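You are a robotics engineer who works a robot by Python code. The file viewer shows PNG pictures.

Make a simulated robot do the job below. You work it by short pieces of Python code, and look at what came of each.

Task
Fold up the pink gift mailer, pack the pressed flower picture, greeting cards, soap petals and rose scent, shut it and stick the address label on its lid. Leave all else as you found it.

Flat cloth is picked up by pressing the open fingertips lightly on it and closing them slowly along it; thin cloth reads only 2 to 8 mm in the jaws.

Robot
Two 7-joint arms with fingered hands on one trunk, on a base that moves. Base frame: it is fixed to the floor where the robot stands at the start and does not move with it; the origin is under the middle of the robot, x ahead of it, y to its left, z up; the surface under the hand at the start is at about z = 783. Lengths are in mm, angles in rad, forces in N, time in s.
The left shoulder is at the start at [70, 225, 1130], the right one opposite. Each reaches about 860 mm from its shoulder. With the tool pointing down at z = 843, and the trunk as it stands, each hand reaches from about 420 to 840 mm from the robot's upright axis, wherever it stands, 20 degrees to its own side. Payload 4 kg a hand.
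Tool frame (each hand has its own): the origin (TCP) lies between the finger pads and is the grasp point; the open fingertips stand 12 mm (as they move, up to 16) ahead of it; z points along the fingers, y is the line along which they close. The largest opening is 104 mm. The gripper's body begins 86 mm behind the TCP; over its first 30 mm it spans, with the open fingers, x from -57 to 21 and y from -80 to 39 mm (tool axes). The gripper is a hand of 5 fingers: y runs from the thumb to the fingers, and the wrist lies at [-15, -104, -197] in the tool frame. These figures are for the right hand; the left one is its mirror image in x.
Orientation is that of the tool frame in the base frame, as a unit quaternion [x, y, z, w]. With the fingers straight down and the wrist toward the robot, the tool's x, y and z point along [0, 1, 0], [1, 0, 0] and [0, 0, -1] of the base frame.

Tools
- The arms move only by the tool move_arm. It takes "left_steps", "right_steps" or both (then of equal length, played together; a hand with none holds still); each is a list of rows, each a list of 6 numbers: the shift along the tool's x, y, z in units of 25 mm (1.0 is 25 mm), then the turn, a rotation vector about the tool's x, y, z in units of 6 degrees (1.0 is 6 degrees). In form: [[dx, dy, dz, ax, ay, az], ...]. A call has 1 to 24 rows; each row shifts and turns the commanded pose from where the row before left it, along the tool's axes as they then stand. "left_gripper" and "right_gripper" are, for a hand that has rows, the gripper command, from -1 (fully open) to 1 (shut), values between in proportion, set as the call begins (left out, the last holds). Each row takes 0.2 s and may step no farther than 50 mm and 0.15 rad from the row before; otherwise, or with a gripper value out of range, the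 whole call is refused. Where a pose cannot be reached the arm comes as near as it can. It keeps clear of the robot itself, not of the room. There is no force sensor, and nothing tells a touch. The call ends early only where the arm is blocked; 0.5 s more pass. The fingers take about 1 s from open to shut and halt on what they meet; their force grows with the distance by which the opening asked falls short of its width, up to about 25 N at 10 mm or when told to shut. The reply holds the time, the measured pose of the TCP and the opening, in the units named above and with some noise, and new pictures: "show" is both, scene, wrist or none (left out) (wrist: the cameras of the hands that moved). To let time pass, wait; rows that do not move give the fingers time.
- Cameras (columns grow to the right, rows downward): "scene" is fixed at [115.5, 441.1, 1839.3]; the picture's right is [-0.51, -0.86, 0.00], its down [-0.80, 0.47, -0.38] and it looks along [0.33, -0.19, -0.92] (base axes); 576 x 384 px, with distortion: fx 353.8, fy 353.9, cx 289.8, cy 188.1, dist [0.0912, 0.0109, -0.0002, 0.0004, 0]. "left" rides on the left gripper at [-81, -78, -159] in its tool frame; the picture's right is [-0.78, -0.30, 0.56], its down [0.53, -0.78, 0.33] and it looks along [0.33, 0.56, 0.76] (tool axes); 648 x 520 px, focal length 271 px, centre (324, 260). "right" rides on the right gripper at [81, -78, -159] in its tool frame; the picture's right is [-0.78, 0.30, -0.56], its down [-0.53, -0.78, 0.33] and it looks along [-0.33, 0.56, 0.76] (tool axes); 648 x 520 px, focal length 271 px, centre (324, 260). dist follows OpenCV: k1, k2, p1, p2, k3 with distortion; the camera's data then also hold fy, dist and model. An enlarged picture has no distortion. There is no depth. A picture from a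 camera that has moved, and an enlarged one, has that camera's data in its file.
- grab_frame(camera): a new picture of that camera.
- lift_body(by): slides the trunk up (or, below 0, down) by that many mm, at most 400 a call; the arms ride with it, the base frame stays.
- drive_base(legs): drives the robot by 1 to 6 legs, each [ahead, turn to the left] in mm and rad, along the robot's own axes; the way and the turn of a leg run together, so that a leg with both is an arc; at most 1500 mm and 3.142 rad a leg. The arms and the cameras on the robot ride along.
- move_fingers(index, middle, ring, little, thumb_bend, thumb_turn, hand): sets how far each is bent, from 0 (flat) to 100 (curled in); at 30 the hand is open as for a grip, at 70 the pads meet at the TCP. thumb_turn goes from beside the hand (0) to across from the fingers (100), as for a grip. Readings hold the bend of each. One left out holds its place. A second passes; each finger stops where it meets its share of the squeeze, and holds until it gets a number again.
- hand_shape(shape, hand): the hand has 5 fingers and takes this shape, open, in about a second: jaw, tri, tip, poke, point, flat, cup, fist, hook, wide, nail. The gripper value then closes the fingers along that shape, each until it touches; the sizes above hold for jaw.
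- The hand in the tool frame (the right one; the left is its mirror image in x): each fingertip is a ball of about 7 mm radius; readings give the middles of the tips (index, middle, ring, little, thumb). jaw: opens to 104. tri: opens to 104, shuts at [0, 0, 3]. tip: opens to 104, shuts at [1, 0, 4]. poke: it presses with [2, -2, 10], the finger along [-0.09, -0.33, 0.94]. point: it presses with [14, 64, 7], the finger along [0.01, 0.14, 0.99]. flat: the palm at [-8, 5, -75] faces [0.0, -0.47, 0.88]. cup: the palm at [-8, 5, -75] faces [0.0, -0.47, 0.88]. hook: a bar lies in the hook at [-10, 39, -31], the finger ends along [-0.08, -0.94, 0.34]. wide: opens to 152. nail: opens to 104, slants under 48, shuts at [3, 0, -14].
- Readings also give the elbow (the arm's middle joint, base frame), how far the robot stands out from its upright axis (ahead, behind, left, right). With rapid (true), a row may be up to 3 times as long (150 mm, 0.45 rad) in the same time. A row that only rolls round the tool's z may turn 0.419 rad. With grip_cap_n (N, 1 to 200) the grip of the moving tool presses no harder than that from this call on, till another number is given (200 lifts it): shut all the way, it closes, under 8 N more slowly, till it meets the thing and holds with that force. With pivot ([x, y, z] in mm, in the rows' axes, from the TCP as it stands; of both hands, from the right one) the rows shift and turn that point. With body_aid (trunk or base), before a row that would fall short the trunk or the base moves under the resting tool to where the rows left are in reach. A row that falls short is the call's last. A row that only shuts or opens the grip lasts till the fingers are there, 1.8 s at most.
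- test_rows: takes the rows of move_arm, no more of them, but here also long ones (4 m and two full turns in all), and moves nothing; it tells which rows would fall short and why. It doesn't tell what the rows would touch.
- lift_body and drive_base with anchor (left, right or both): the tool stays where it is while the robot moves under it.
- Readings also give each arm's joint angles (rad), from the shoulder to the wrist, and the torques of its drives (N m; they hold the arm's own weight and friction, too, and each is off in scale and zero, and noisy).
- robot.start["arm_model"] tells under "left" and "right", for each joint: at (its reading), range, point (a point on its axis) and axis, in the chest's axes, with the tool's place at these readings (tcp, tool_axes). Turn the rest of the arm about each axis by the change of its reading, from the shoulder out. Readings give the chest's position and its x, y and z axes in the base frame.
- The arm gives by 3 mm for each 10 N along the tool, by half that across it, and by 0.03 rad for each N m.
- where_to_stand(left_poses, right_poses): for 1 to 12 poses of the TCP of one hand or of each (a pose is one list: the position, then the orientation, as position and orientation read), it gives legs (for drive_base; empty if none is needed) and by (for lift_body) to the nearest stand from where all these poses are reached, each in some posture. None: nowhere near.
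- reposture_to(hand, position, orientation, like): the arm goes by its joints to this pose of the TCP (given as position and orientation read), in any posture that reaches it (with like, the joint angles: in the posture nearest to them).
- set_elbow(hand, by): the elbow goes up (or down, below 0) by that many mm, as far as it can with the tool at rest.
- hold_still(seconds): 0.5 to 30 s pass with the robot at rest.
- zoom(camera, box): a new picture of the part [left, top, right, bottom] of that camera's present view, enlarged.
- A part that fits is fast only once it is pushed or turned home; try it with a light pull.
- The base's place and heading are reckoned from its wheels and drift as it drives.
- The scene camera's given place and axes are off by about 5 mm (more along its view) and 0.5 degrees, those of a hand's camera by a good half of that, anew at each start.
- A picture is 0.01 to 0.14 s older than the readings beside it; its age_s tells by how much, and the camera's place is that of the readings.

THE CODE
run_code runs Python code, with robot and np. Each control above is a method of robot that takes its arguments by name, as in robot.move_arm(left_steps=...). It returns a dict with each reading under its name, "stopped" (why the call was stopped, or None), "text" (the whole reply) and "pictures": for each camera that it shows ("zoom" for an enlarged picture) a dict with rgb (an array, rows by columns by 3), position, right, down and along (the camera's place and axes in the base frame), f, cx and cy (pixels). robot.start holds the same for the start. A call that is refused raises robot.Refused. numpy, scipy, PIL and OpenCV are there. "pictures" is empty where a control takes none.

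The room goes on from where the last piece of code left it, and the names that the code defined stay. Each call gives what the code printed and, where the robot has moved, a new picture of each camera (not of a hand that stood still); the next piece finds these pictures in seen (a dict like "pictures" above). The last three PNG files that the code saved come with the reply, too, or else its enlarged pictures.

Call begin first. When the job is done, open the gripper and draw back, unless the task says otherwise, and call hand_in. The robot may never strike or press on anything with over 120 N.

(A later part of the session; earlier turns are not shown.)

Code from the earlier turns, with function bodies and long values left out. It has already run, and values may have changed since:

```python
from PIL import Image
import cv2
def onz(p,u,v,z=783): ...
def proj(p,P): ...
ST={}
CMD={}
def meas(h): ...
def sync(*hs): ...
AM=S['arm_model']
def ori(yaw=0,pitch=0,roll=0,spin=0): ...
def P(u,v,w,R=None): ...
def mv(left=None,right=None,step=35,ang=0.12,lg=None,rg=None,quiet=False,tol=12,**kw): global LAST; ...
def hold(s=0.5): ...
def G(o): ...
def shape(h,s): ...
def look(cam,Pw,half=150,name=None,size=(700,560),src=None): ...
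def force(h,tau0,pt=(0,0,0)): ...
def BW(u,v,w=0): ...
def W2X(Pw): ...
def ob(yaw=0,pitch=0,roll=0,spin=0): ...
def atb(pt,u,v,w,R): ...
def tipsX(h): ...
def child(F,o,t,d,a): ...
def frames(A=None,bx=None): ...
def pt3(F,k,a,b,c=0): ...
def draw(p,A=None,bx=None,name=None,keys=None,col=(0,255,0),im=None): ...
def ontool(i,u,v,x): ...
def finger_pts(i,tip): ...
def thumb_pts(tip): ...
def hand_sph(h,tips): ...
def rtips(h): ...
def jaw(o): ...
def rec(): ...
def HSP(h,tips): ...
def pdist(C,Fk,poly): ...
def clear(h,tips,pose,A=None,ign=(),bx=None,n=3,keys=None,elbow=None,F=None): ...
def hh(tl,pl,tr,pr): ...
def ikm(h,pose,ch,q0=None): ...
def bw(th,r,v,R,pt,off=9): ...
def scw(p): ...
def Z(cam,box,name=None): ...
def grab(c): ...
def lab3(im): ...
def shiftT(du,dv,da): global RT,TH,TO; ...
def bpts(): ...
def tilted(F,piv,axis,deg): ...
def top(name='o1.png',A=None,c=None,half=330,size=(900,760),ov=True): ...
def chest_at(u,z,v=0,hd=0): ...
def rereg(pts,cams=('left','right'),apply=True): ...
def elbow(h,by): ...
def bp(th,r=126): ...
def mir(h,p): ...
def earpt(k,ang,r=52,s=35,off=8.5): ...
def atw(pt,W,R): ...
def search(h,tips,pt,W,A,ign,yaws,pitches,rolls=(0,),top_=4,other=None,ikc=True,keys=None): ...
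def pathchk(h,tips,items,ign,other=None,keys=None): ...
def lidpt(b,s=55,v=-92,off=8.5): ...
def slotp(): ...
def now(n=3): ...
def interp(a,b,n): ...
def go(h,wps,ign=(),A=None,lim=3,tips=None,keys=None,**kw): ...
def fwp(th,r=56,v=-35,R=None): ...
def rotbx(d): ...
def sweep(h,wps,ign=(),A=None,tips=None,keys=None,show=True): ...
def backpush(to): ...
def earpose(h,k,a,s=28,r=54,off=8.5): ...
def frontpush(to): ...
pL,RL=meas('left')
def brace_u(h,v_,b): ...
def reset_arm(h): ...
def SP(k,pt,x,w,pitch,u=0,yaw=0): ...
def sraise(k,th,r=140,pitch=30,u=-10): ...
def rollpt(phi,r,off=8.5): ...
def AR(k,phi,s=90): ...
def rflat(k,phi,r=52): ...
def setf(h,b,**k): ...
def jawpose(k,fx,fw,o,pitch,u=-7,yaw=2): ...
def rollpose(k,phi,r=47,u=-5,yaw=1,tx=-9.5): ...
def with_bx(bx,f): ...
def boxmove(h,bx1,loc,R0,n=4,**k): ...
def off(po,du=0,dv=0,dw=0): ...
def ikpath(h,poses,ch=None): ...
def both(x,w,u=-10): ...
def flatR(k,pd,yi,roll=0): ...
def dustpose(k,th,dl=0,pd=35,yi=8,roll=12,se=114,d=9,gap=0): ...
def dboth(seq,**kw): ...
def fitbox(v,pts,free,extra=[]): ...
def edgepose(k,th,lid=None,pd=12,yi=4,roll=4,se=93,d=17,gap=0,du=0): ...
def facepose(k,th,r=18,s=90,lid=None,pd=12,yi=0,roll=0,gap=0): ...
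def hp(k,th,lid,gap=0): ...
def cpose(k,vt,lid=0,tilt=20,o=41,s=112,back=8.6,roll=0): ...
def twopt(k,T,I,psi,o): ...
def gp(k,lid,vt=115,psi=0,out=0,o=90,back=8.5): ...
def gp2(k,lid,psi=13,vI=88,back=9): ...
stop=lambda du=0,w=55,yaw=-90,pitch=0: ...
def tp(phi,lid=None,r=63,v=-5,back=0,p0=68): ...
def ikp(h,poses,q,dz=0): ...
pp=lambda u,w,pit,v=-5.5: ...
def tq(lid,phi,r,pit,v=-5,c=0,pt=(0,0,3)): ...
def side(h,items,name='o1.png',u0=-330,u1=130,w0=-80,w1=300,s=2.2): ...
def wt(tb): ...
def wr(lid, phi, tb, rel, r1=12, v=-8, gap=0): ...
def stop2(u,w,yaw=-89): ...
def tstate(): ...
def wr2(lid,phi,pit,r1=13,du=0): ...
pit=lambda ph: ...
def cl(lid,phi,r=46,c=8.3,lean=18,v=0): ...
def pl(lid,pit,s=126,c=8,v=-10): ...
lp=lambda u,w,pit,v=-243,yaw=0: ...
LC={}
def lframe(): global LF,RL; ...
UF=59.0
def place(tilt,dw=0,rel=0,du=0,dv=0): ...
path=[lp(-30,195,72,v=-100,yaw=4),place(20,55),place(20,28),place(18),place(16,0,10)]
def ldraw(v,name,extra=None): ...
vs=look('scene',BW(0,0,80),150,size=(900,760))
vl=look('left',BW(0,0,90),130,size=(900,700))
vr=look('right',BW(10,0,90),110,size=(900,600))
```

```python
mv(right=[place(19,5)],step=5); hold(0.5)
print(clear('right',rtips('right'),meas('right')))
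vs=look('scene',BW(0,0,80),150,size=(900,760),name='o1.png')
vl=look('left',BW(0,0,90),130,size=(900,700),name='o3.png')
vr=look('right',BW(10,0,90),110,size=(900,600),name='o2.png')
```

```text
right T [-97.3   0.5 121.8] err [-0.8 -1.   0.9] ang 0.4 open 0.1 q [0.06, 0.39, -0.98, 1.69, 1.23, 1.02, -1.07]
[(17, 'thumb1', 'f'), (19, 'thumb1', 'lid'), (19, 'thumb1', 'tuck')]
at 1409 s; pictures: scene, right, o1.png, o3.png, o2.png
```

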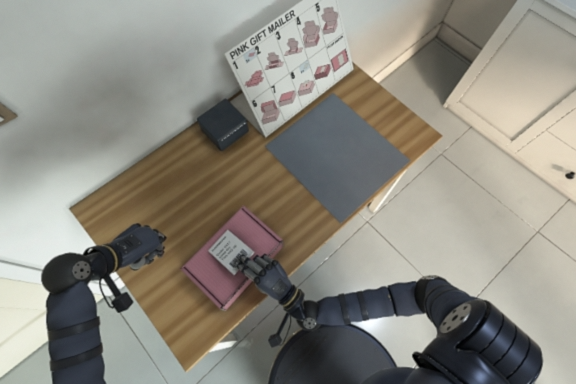

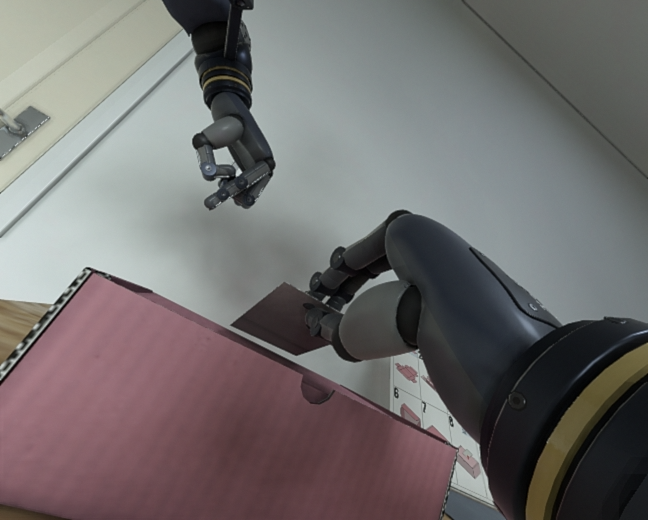

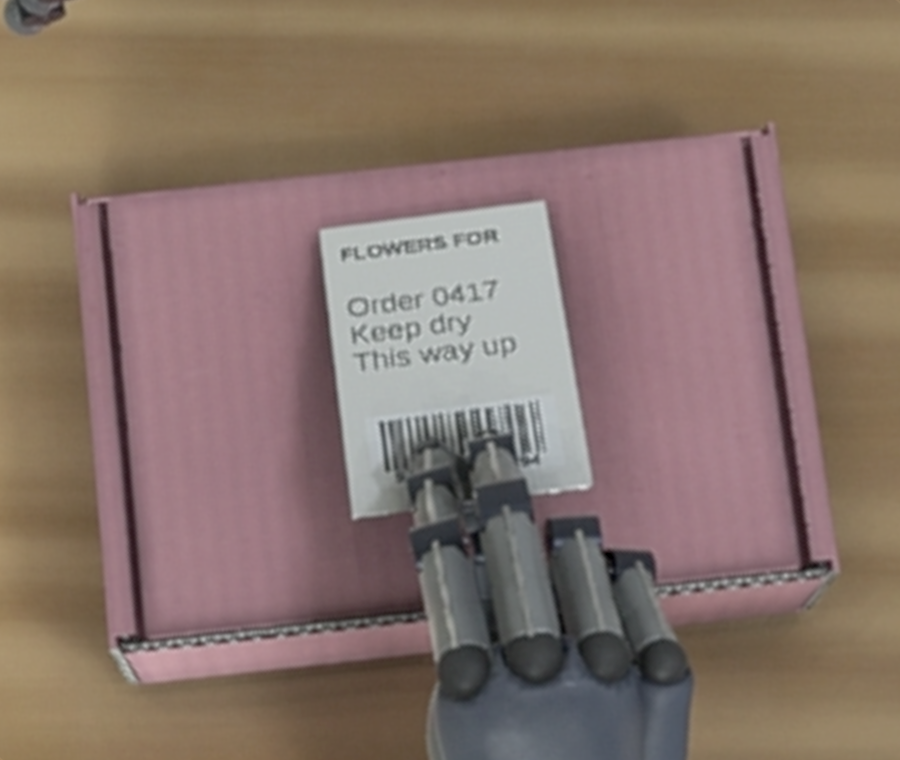

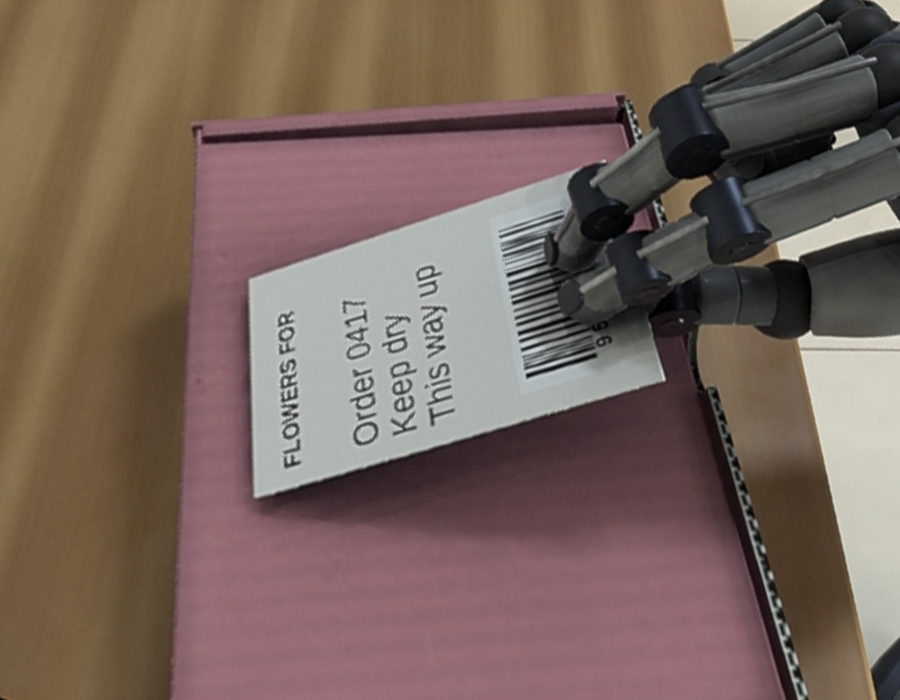

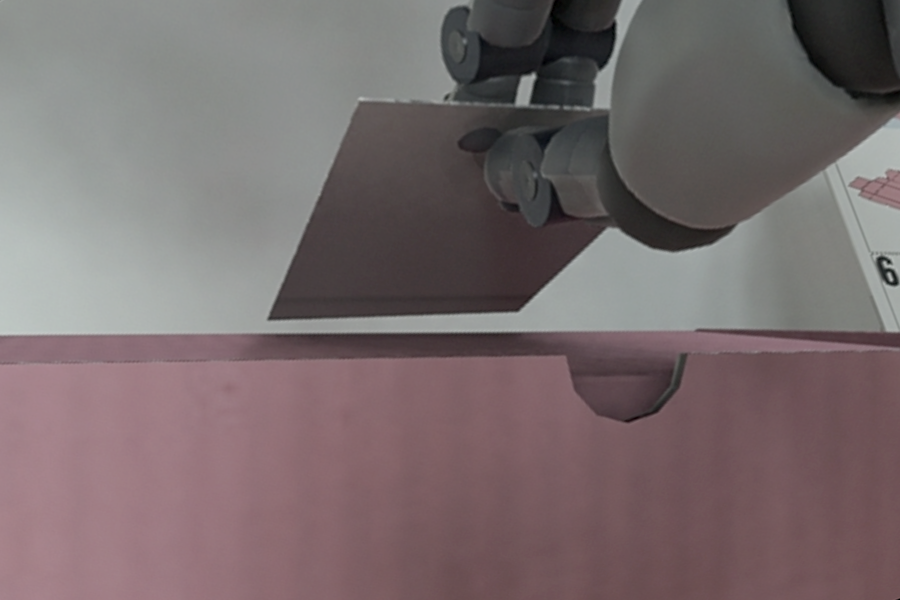

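```python
W0=780.2
a=W2X(onz(vs,107,201,W0+79)); b=W2X(onz(vs,743,133,W0+79)); fl=W2X(onz(vs,319,230,W0+85)); fr=W2X(onz(vs,544,201,W0+87))
nl=W2X(onz(vs,352,519,W0+123)); nr=W2X(onz(vs,594,487,W0+124)); c_=W2X(onz(vs,145,634,W0+75)); d_=W2X(onz(vs,799,563,W0+75))
print('lid',a,b,c_,d_); print('label',fl,fr,nl,nr)
ang=lambda p,q: np.degrees(np.arctan2(-(p[0]-q[0]),p[1]-q[1]))
print(ang(a,b),ang(c_,d_),ang(fl,fr),ang(nl,nr))
print('left cam', W2X(onz(vl,195,250,W0+79)),W2X(onz(vl,183,450,W0+79)),W2X(onz(vl,249,279,W0+87)),W2X(onz(vl,255,497,W0+85)))
```

```text
lid [ 73.6 108.9  79. ] [  77.  -108.6   79. ] [-74.3 108.   75. ] [ -72.1 -108.7   75. ]
label [54.7 38.6 85. ] [ 56.9 -37.5  87. ] [-52.6  37.3 123. ] [-50.  -39.7 124. ]
0.8775032165387479 0.5697817930009327 1.6653470934044183 1.8657615075364589
left cam [ 76.9 -56.4  79. ] [77.7 19.3 79. ] [ 58.3 -35.4  87. ] [56.7 40.  85. ]
at 1409 s; pictures: none, as the robot has not moved
```

```python
def place(tilt,dw=0,rel=0,du=1.8,dv=0,dy=-1.0):
    Rl=ob(dy,90-tilt,0); R=Rl@RL.T; po=atw(LF,BW(UF+du,dv,78.8+dw),R)
    if rel:
        pin=po[0]+R@[0,-2,3]; R2=ob(dy,90-tilt-rel)@RL.T; po=atw((0,-2,3),pin,R2)
    return po
print(clear('right',rtips('right'),place(16.5,-2,5)))
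mv(right=[place(18,3),place(17,-2),place(16.5,-2,5)],step=2,ang=0.03)
LT=np.array(ST['left_fingertips'][0]); 
pk=lambda u,v,w,yaw=-80,pit=0: atb(LT,u,v,w,ob(yaw,pit))
wp=[pk(70,60,175),pk(58,0,140),pk(55,0,100)]
print(sweep('left',wp))
mv(left=wp,step=12); hold(0.5)
print(tipsX('left')[0])
vs=look('scene',BW(0,0,80),150,size=(900,760),name='o1.png')
vl=look('left',BW(20,0,90),90,size=(900,700),name='o3.png')
vr=look('right',BW(10,0,90),110,size=(900,600),name='o2.png')
```

```text
[(6, 'thumb1', 'f'), (8, 'thumb1', 'lid'), (8, 'thumb1', 'tuck')]
right T [-96.6   2.1 111.8] err [-0.6 -1.2  2. ] ang 0.4 open 0.2 q [0.04, 0.37, -0.97, 1.68, 1.26, 1.0, -1.09]
left [((88, 'index2', 'b'), 0.65, 117), ((53, 'index2', 'lid'), 0.58, 82), ((13, 'index2', 'lid'), 0.58, 74)]
13
left T [  0.1   8.2 101.5] err [-0.4 -0.3 -1.7] ang 0.2 open 0.2 q [0.99, 0.17, -1.03, 1.16, 1.23, -1.13, -0.6]
[55.1 -1.6 98.2]
at 1416 s; pictures: scene, right, left, o1.png, o3.png, o2.png
```

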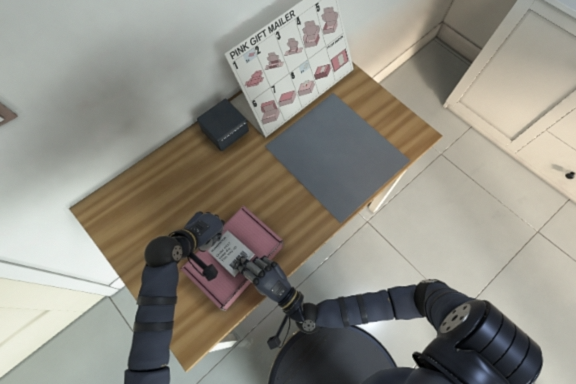

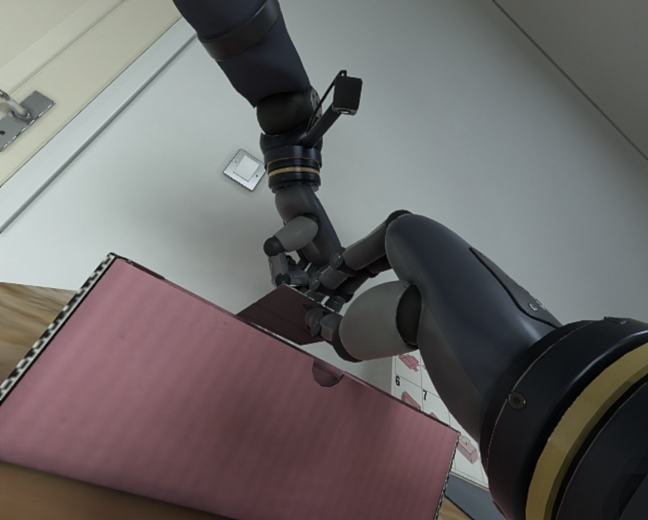

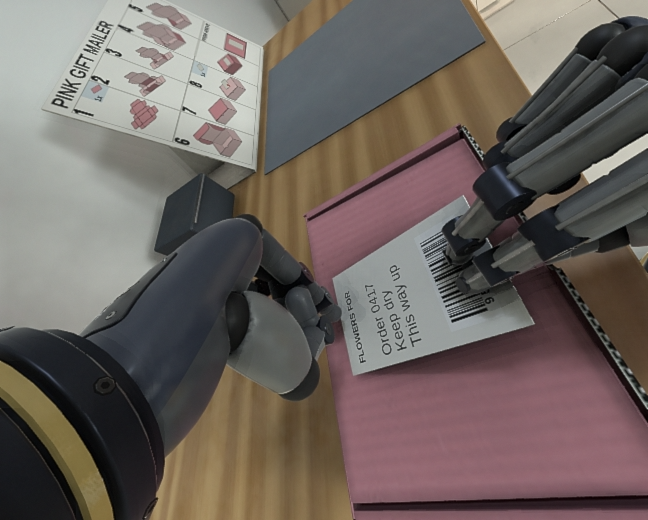

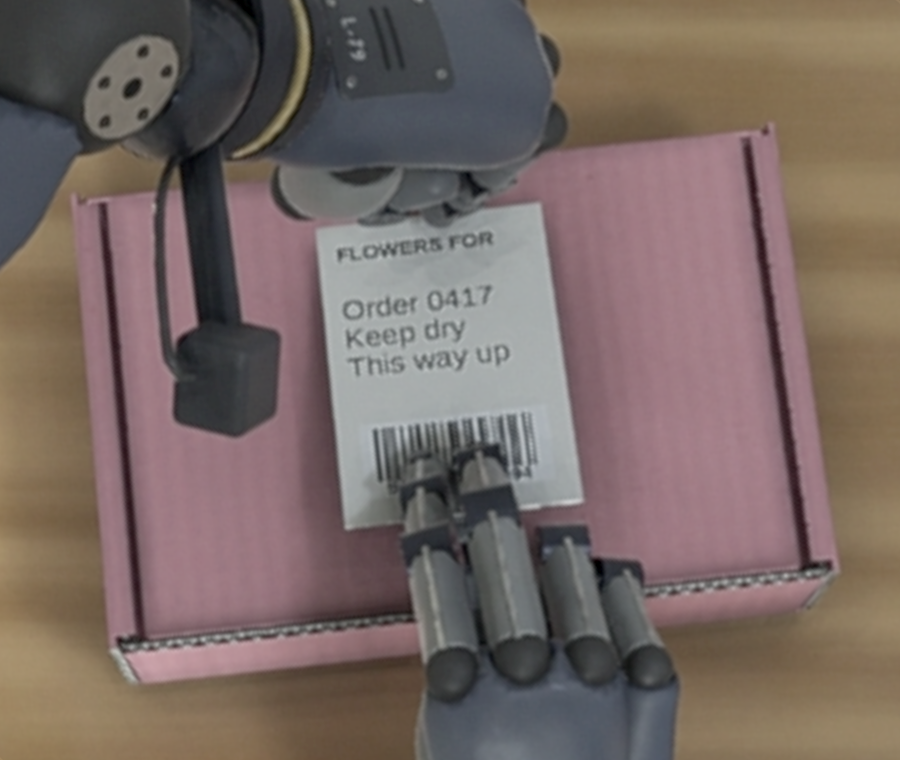

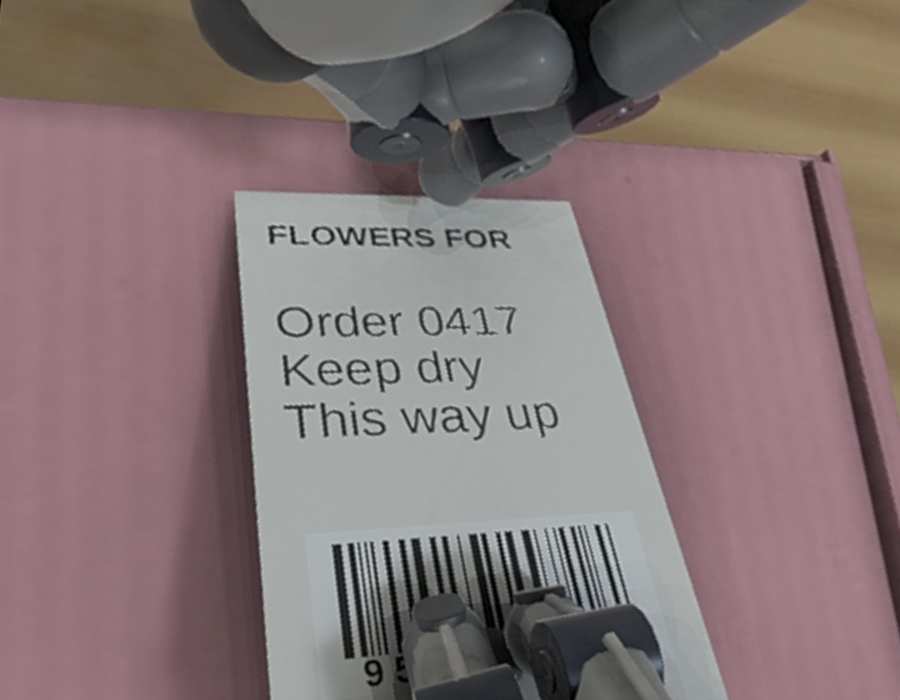

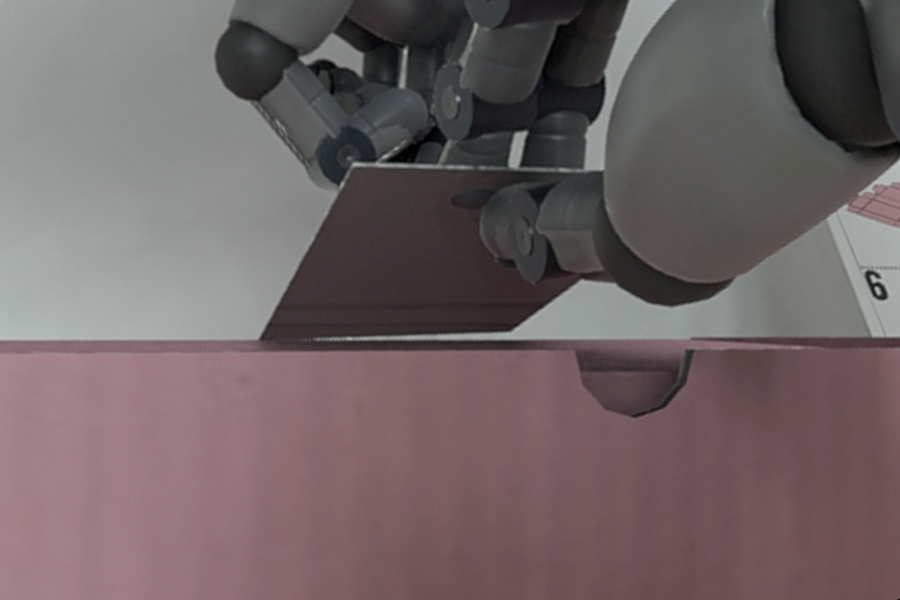

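```python
tauL0=np.array(ST['left_joint torques'])
for w in (92,89,87):
    mv(left=[pk(52,-2,w)],step=2,quiet=True); print(w,tipsX('left')[0],ST['left_fingertips'][0],force('left',tauL0))
vl=look('left',BW(30,0,85),70,size=(900,700),name='o3.png')
vr=look('right',BW(40,0,85),70,size=(900,500),name='o2.png')
```

```text
92 [52.5 -2.3 92.6] [-2.5, 1.2, 3.5] [-0.5 -0.   0.2]
89 [53.5 -1.5 93. ] [-2.0, 0.1, 2.6] [ 0.7 -1.5 -2.5]
87 [52.6 -1.4 90. ] [-1.9, -0.8, 3.4] [ 0.7 -1.7 -6.1]
at 1419 s; pictures: scene, left, o3.png, o2.png
```

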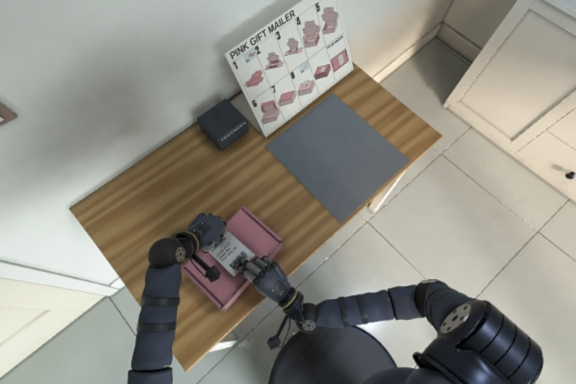

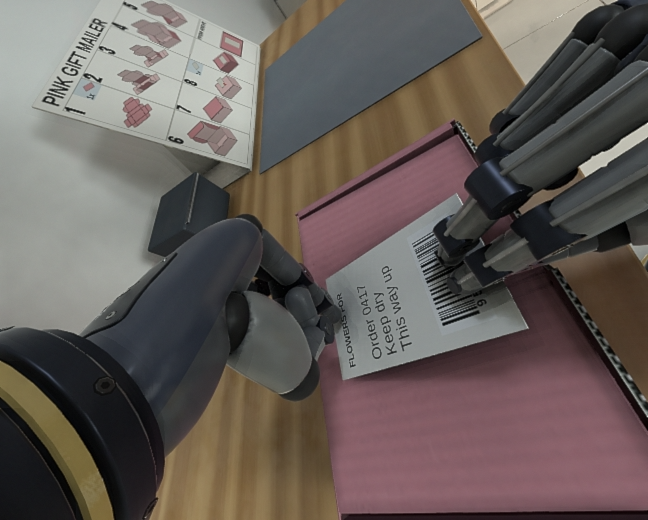

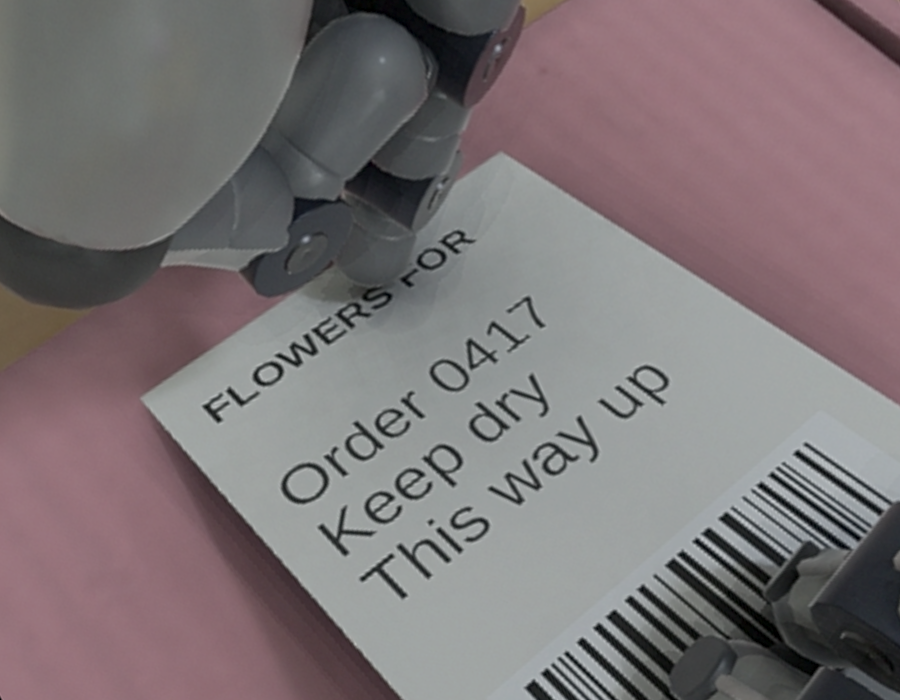

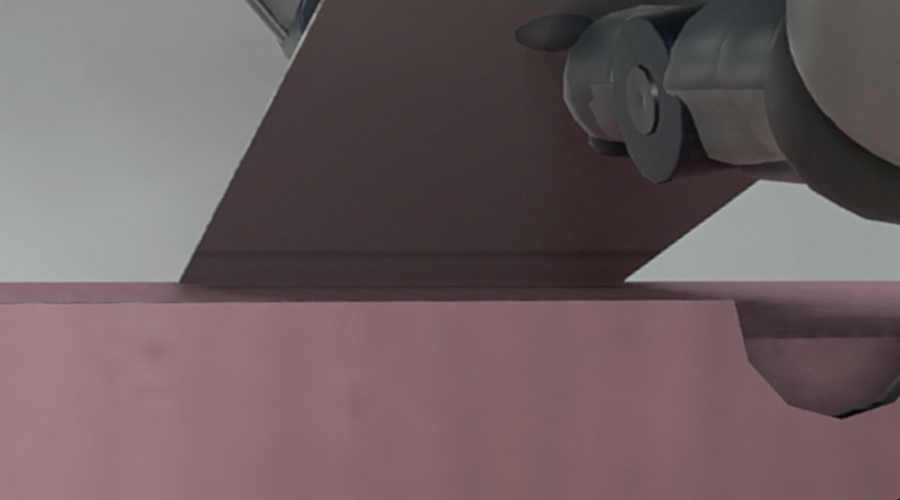

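```python
c=CMD['right']
mv(right=[off(c,0,0,2)],rg=G(9),grip_cap_n=200,quiet=True); hold(0.8); print(ST['right_opening'],tipsX('right')[[0,1,4]],clear('right',rtips('right'),meas('right'),n=1))
vr=look('right',BW(0,0,90),110,size=(900,600),name='o2.png')
mv(right=[off(c,-12,0,3),off(c,-30,0,5),off(c,-55,0,15)],step=4); hold(0.5); print(ST['right_opening'])
vs=look('scene',BW(0,0,80),150,size=(900,760),name='o1.png')
vl=look('left',BW(0,0,80),110,size=(900,700),name='o3.png')
```

```text
10.7 [[-35.   14.3 120.1]
 [-33.7  -1.5 119.5]
 [-41.    6.2  99.5]] [(5, 'thumb1', 'f')]
right T [-151.2   -4.6  126.4] err [-0.5 -2.3  1.6] ang 0.3 open 7.9 q [-0.09, 0.43, -0.98, 1.84, 1.22, 1.03, -1.16]
7.9
at 1424 s; pictures: scene, right, o2.png, o1.png, o3.png
```

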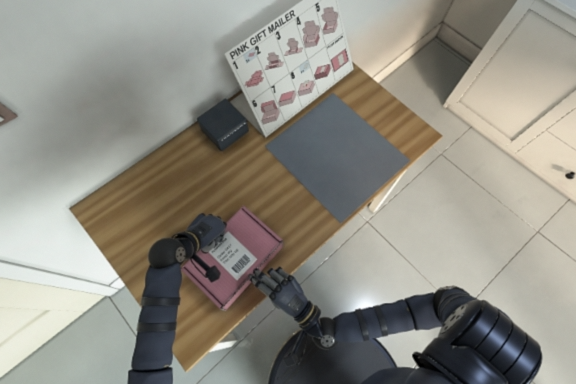

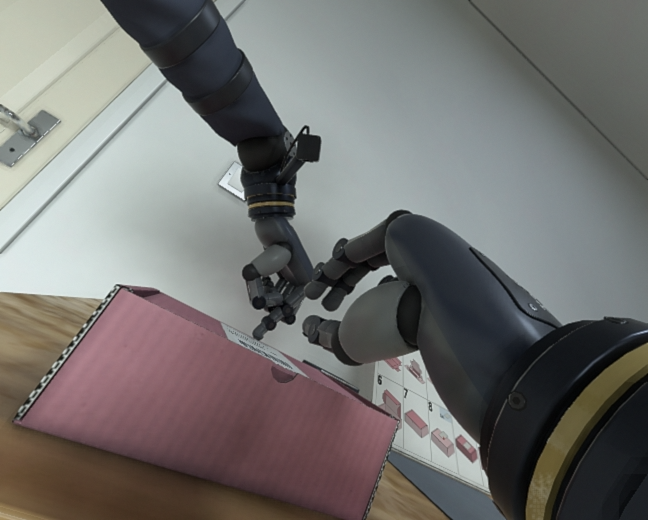

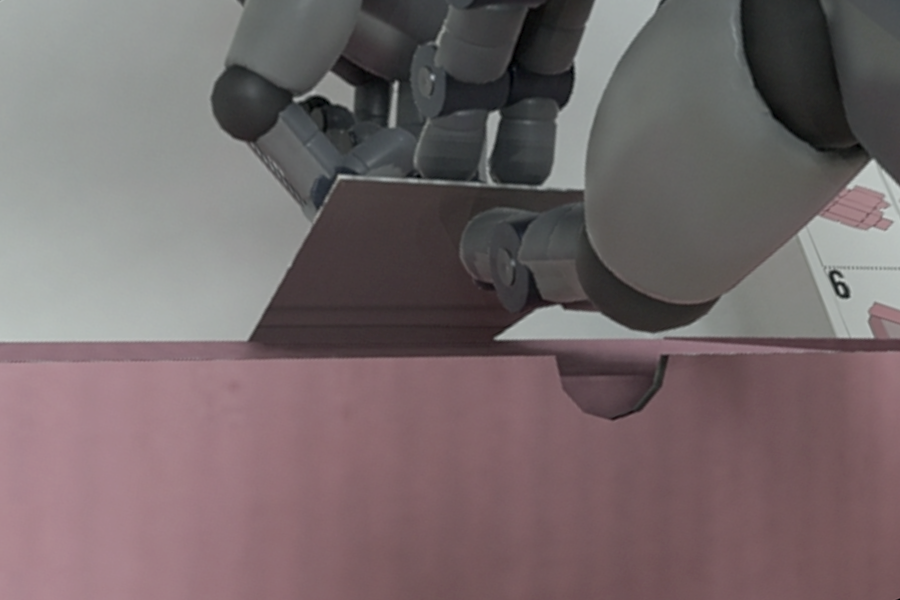

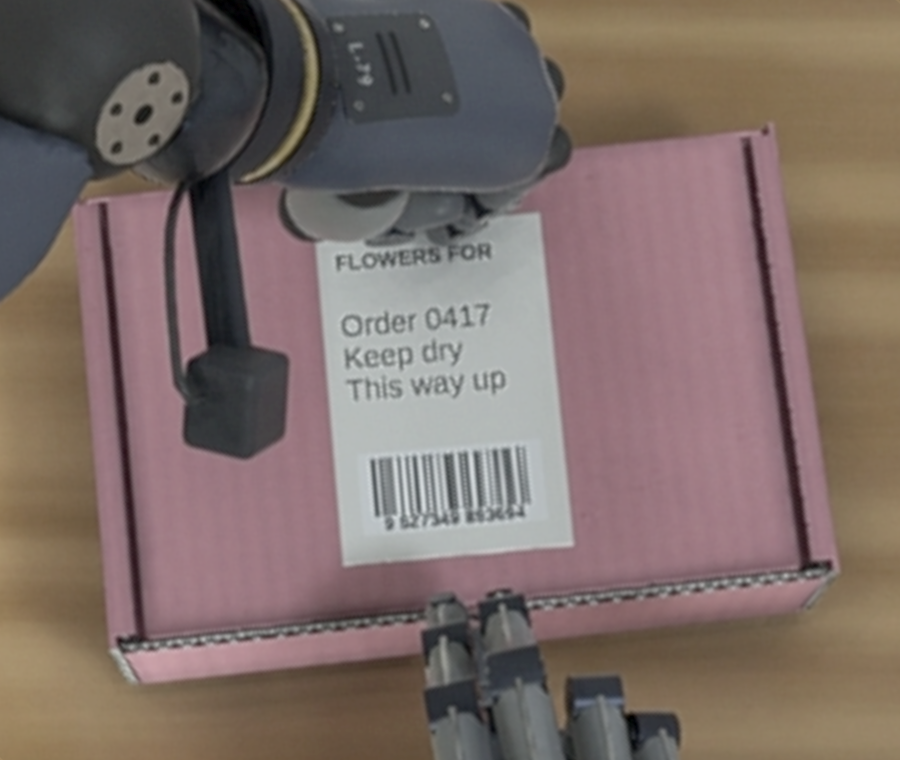

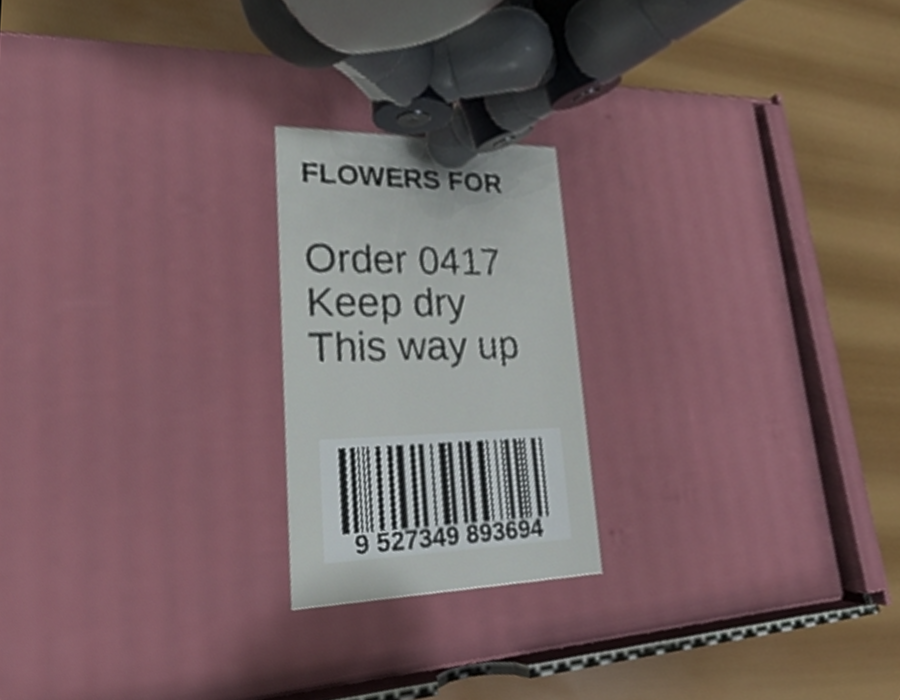

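```python
c=CMD['right']; go('right',[off(c,-15,0,30),lp(-150,200,55,v=-200)],step=20,rg=-1)
surf=lambda u: 78.8-(60-u)*0.03
def press(u,v,F=7):
    s=surf(u)+7.3
    mv(left=[pk(u,v,s+14),pk(u,v,s+5)],step=8,quiet=True); hold(0.5); t0=np.array(ST['left_joint torques']); out=[]
    for d in (1,-1,-2.5,-4,-5.5,-7):
        mv(left=[pk(u,v,s+d)],step=3,quiet=True); f=-force('left',t0)[2]; out.append((d,round(float(tipsX('left')[0][2]),1),round(float(f),1)))
        if f>F: break
    hold(1); print((u,v),out)
    mv(left=[pk(u,v,s+14)],step=6,quiet=True)
mv(left=[pk(52,-2,102)],step=4,quiet=True)
print(sweep('left',[pk(0,2,100),pk(-42,28,98),pk(-42,-24,98),pk(46,-26,100)]))
press(0,2)
vs=look('scene',BW(0,0,80),150,size=(900,760),name='o1.png')
vl=look('left',BW(0,0,80),110,size=(900,700),name='o3.png')
```

```text
right [((62, 'thumb2', 'f'), 0.55, 88), ((66, 'thumb2', 'f'), 0.09, 95)]
right T [-152.3 -200.6  202.8] err [ 0.2 -0.6  1.1] ang 0.2 open 97.5 q [-0.38, 1.04, -0.51, 2.43, 2.0, 1.0, -1.41]
left [((15, 'index2', 'lid'), 0.63, 174), ((14, 'index2', 'lid'), 0.73, 178), ((14, 'index2', 'lid'), 0.65, 138), ((14, 'index2', 'lid'), 0.52, 144)]
14
(0, 2) [(1, 86.4, 2.2), (-1, 86.6, 3.8), (-2.5, 86.9, 5.5), (-4, 86.2, 6.6), (-5.5, 86.2, 9.7)]
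at 1440 s; pictures: scene, right, left, o1.png, o3.png
```

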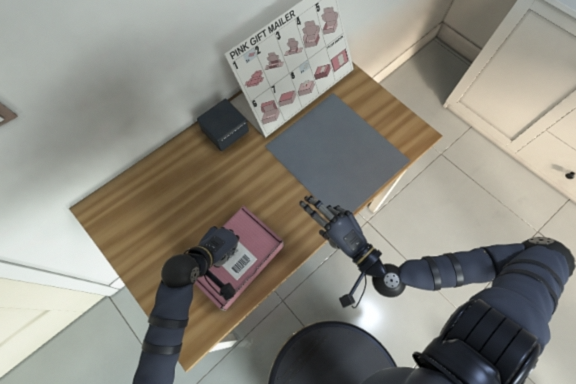

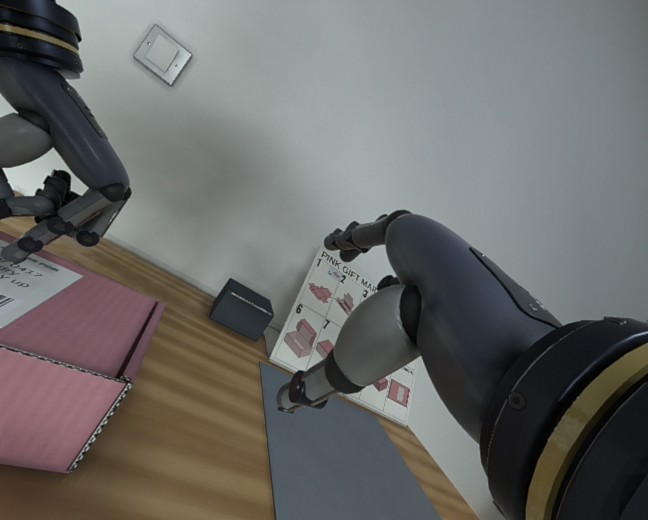

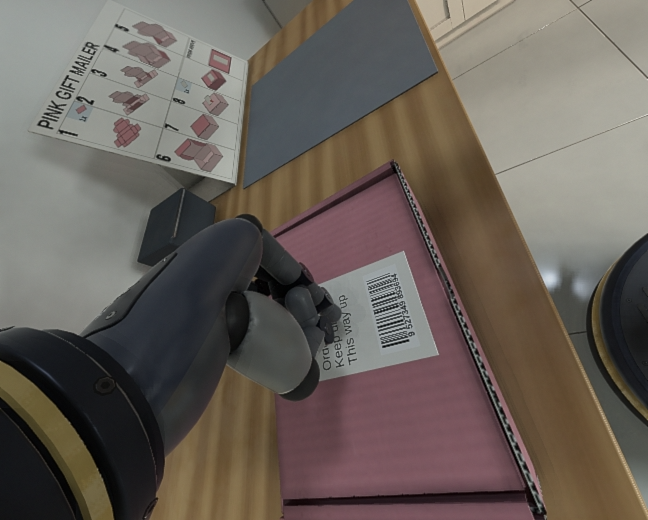

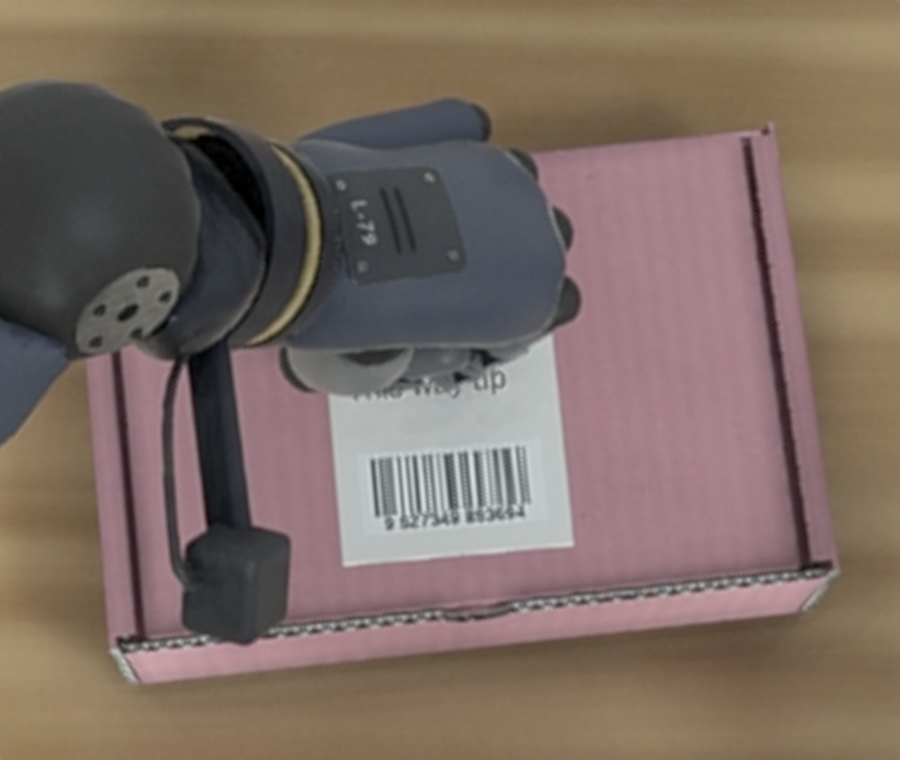

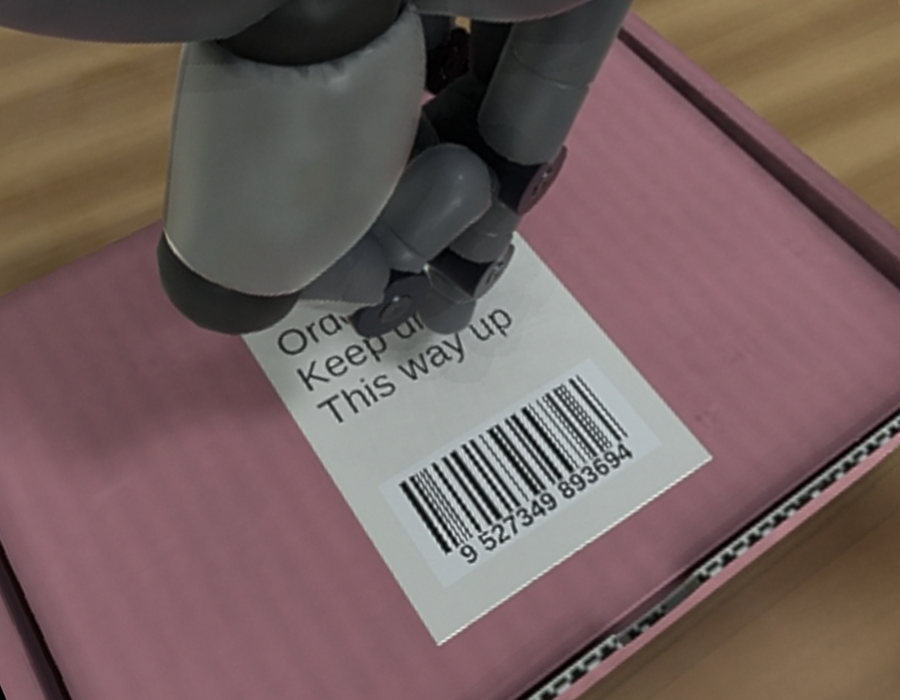

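```python
for u,v in ((-42,28),(-42,1),(-42,-26),(2,-26),(46,-27),(46,0),(46,27),(2,28)): press(u,v,F=6)
go('left',[pk(2,40,150),pk(0,170,200)],step=20)
vs=look('scene',BW(0,0,80),150,size=(900,760),name='o1.png')
vl=look('left',BW(0,0,70),150,size=(900,700),name='o3.png')
```

```text
(-42, 28) [(1, 85.0, 2.2), (-1, 85.8, 3.3), (-2.5, 85.7, 8.2)]
(-42, 1) [(1, 85.4, 1.6), (-1, 85.3, 5.1), (-2.5, 85.3, 6.1)]
(-42, -26) [(1, 86.1, 1.0), (-1, 85.5, 2.6), (-2.5, 86.2, 4.8), (-4, 85.5, 8.4)]
(2, -26) [(1, 87.1, 2.1), (-1, 86.8, 4.2), (-2.5, 87.2, 6.2)]
(46, -27) [(1, 87.5, 1.2), (-1, 87.5, 4.1), (-2.5, 87.2, 7.0)]
(46, 0) [(1, 88.3, 1.4), (-1, 88.4, 3.3), (-2.5, 88.4, 4.8), (-4, 88.3, 6.5)]
(46, 27) [(1, 88.2, 0.9), (-1, 89.3, 3.0), (-2.5, 89.2, 4.9), (-4, 87.8, 8.7)]
(2, 28) [(1, 86.2, 1.8), (-1, 86.4, 4.7), (-2.5, 86.8, 7.2)]
left [((38, 'index2', 'lid'), 0.75, 196), ((71, 'index2', 'lid'), 0.66, 214)]
left T [-71.9 172.1 202.5] err [-0.2  0.1 -0.7] ang 0.2 open 0.2 q [0.94, 0.68, -0.84, 1.74, 1.44, -1.34, -0.51]
at 1504 s; pictures: scene, left, o1.png, o3.png
```

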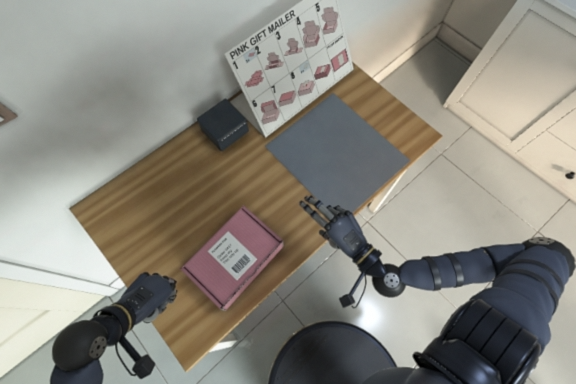

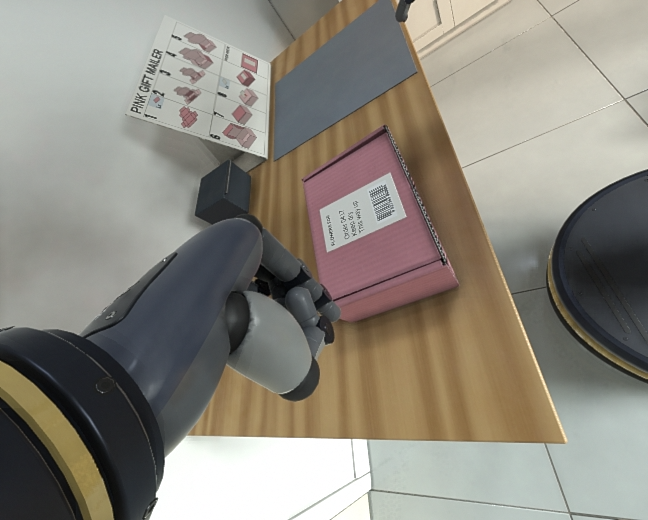

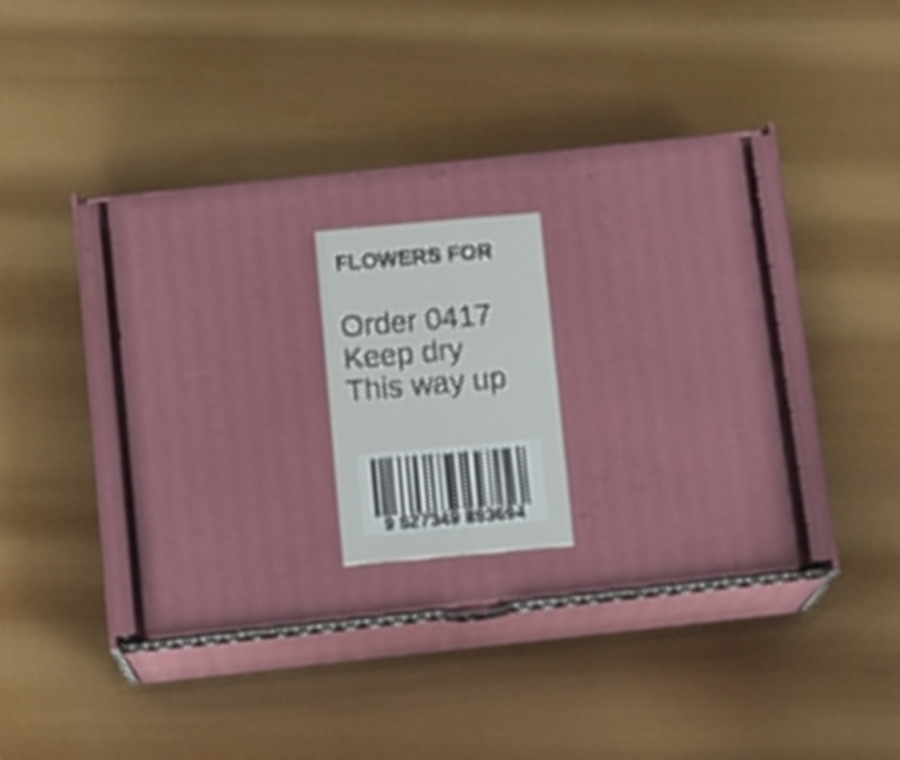

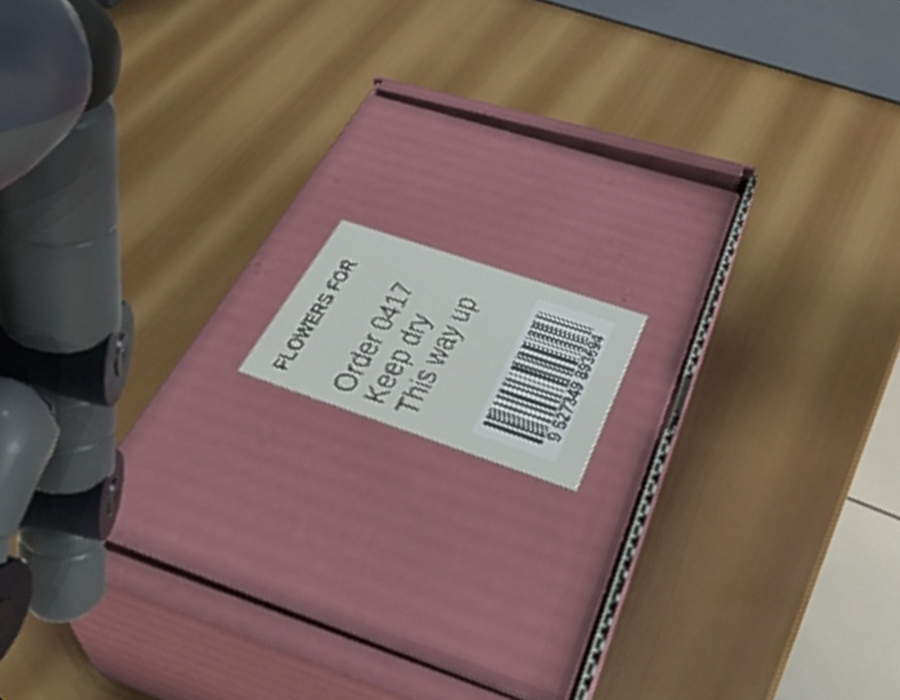

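```python
before=vs
go('left',[pk(2,40,150),pk(2,12,100)],step=20,quiet=True)
s=surf(2)+7.3
mv(left=[pk(2,12,s+4),pk(2,12,s-1.5)],step=4,quiet=True); print(tipsX('left')[0])
mv(left=[pk(-2,-2,s-1.5)],step=3,quiet=True); print(tipsX('left')[0])
mv(left=[pk(-2,-2,s+15)],step=5,quiet=True)
go('left',[pk(2,40,150),pk(-20,190,210)],step=20,quiet=True)
vs=look('scene',BW(0,0,80),150,size=(900,760),name='o1.png')
g=lambda v:cv2.cvtColor(v['rgb'],cv2.COLOR_RGB2GRAY).astype(np.float32)
for nm,(x0,y0,x1,y1) in(('label',(300,200,600,580)),('box FL',(80,590,220,700)),('box BR',(700,100,820,220))):
    m=cv2.matchTemplate(g(vs)[y0-30:y1+30,x0-30:x1+30],g(before)[y0:y1,x0:x1],cv2.TM_CCOEFF_NORMED); i,j=np.unravel_index(m.argmax(),m.shape); print(nm,'shift mm',(j-30)/3,(i-30)/3,round(float(m.max()),3))
L4=np.array([W2X(onz(before,x,y,W0+w)) for x,y,w in((315,231,78.5),(540,212,78.5),(574,546,75.5),(343,566,75.5))]); print('label centre minus lid centre',(L4.mean(0)-(a+b+c_+d_)/4)[:2] if False else L4.mean(0))
print('lid centre',np.mean([W2X(onz(before,x,y,W0+w)) for x,y,w in((107,201,79),(743,133,79),(145,634,75),(799,563,75))],0),'label yaw',ang(L4[0],L4[1]),ang(L4[3],L4[2]))
```

```text
left [((64, 'index2', 'lid'), 0.68, 197), ((14, 'index2', 'lid'), 0.69, 183)]
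[ 3.3 14.1 85.6]
[-3.  -1.2 84.8]
left [((31, 'index2', 'lid'), 0.69, 177), ((71, 'index2', 'lid'), 0.64, 212)]
label shift mm 0.0 0.0 0.999
box FL shift mm 0.0 0.0 0.999
box BR shift mm 0.0 0.0 0.998
label centre minus lid centre [-1.3  2.4 77. ]
lid centre [ 1.  -0.1 77. ] label yaw -0.5056849700714605 -0.6567679501318083
at 1517 s; pictures: scene, left, o1.png
```

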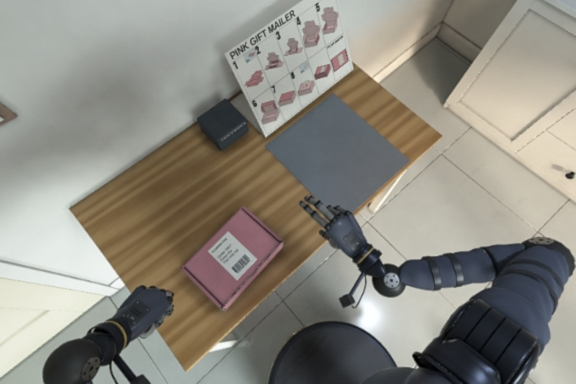

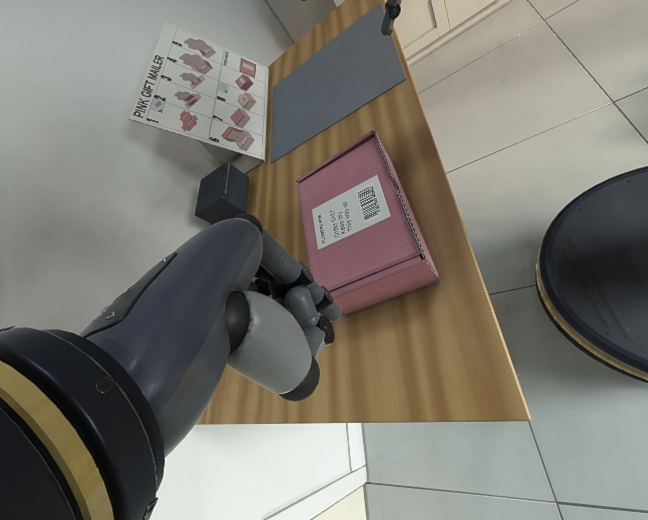

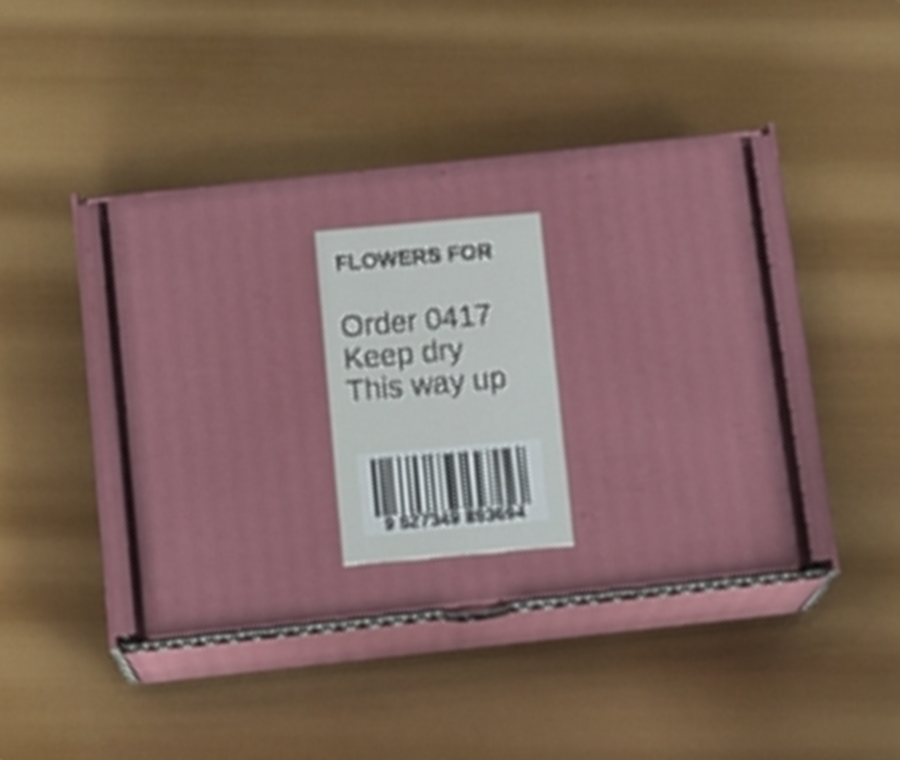

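```python
shape('left','jaw'); shape('right','jaw')
go('left',[P(-130,330,230,ori(-45,10))],step=25,lg=-1)
go('right',[lp(-130,230,45,v=-380)],step=25,rg=-1)
hold(10)
s0_=robot.start['pictures']['scene']['rgb']; s1_=grab('scene')['rgb']
Image.fromarray(cv2.resize(np.hstack([s0_,s1_]),None,fx=1.4,fy=1.4,interpolation=cv2.INTER_CUBIC)).save('o1.png')
vs=look('scene',BW(0,0,60),190,size=(900,760),name='o2.png')
vl=look('left',BW(0,0,50),170,size=(900,700),name='o3.png')
print(ST['left_opening'],ST['right_opening'])
```

```text
left [((130, 'middle2', 's1l'), 0.44, 333)]
left T [-129.8  329.1  229.9] err [ 0.2 -0.9 -0.1] ang 0.1 open 96.0 q [0.49, 1.36, -0.53, 2.08, 1.6, -0.84, -0.29]
right [((127, 'thumb2', 'sr'), 0.08, 454)]
right T [-131.5 -380.   232.9] err [ 0.6 -0.   0.8] ang 0.5 open 97.4 q [-0.44, 2.11, -0.7, 2.26, 2.14, 1.24, -0.33]
96.0 97.4
at 1541 s; pictures: scene, right, left, o1.png, o2.png, o3.png
```

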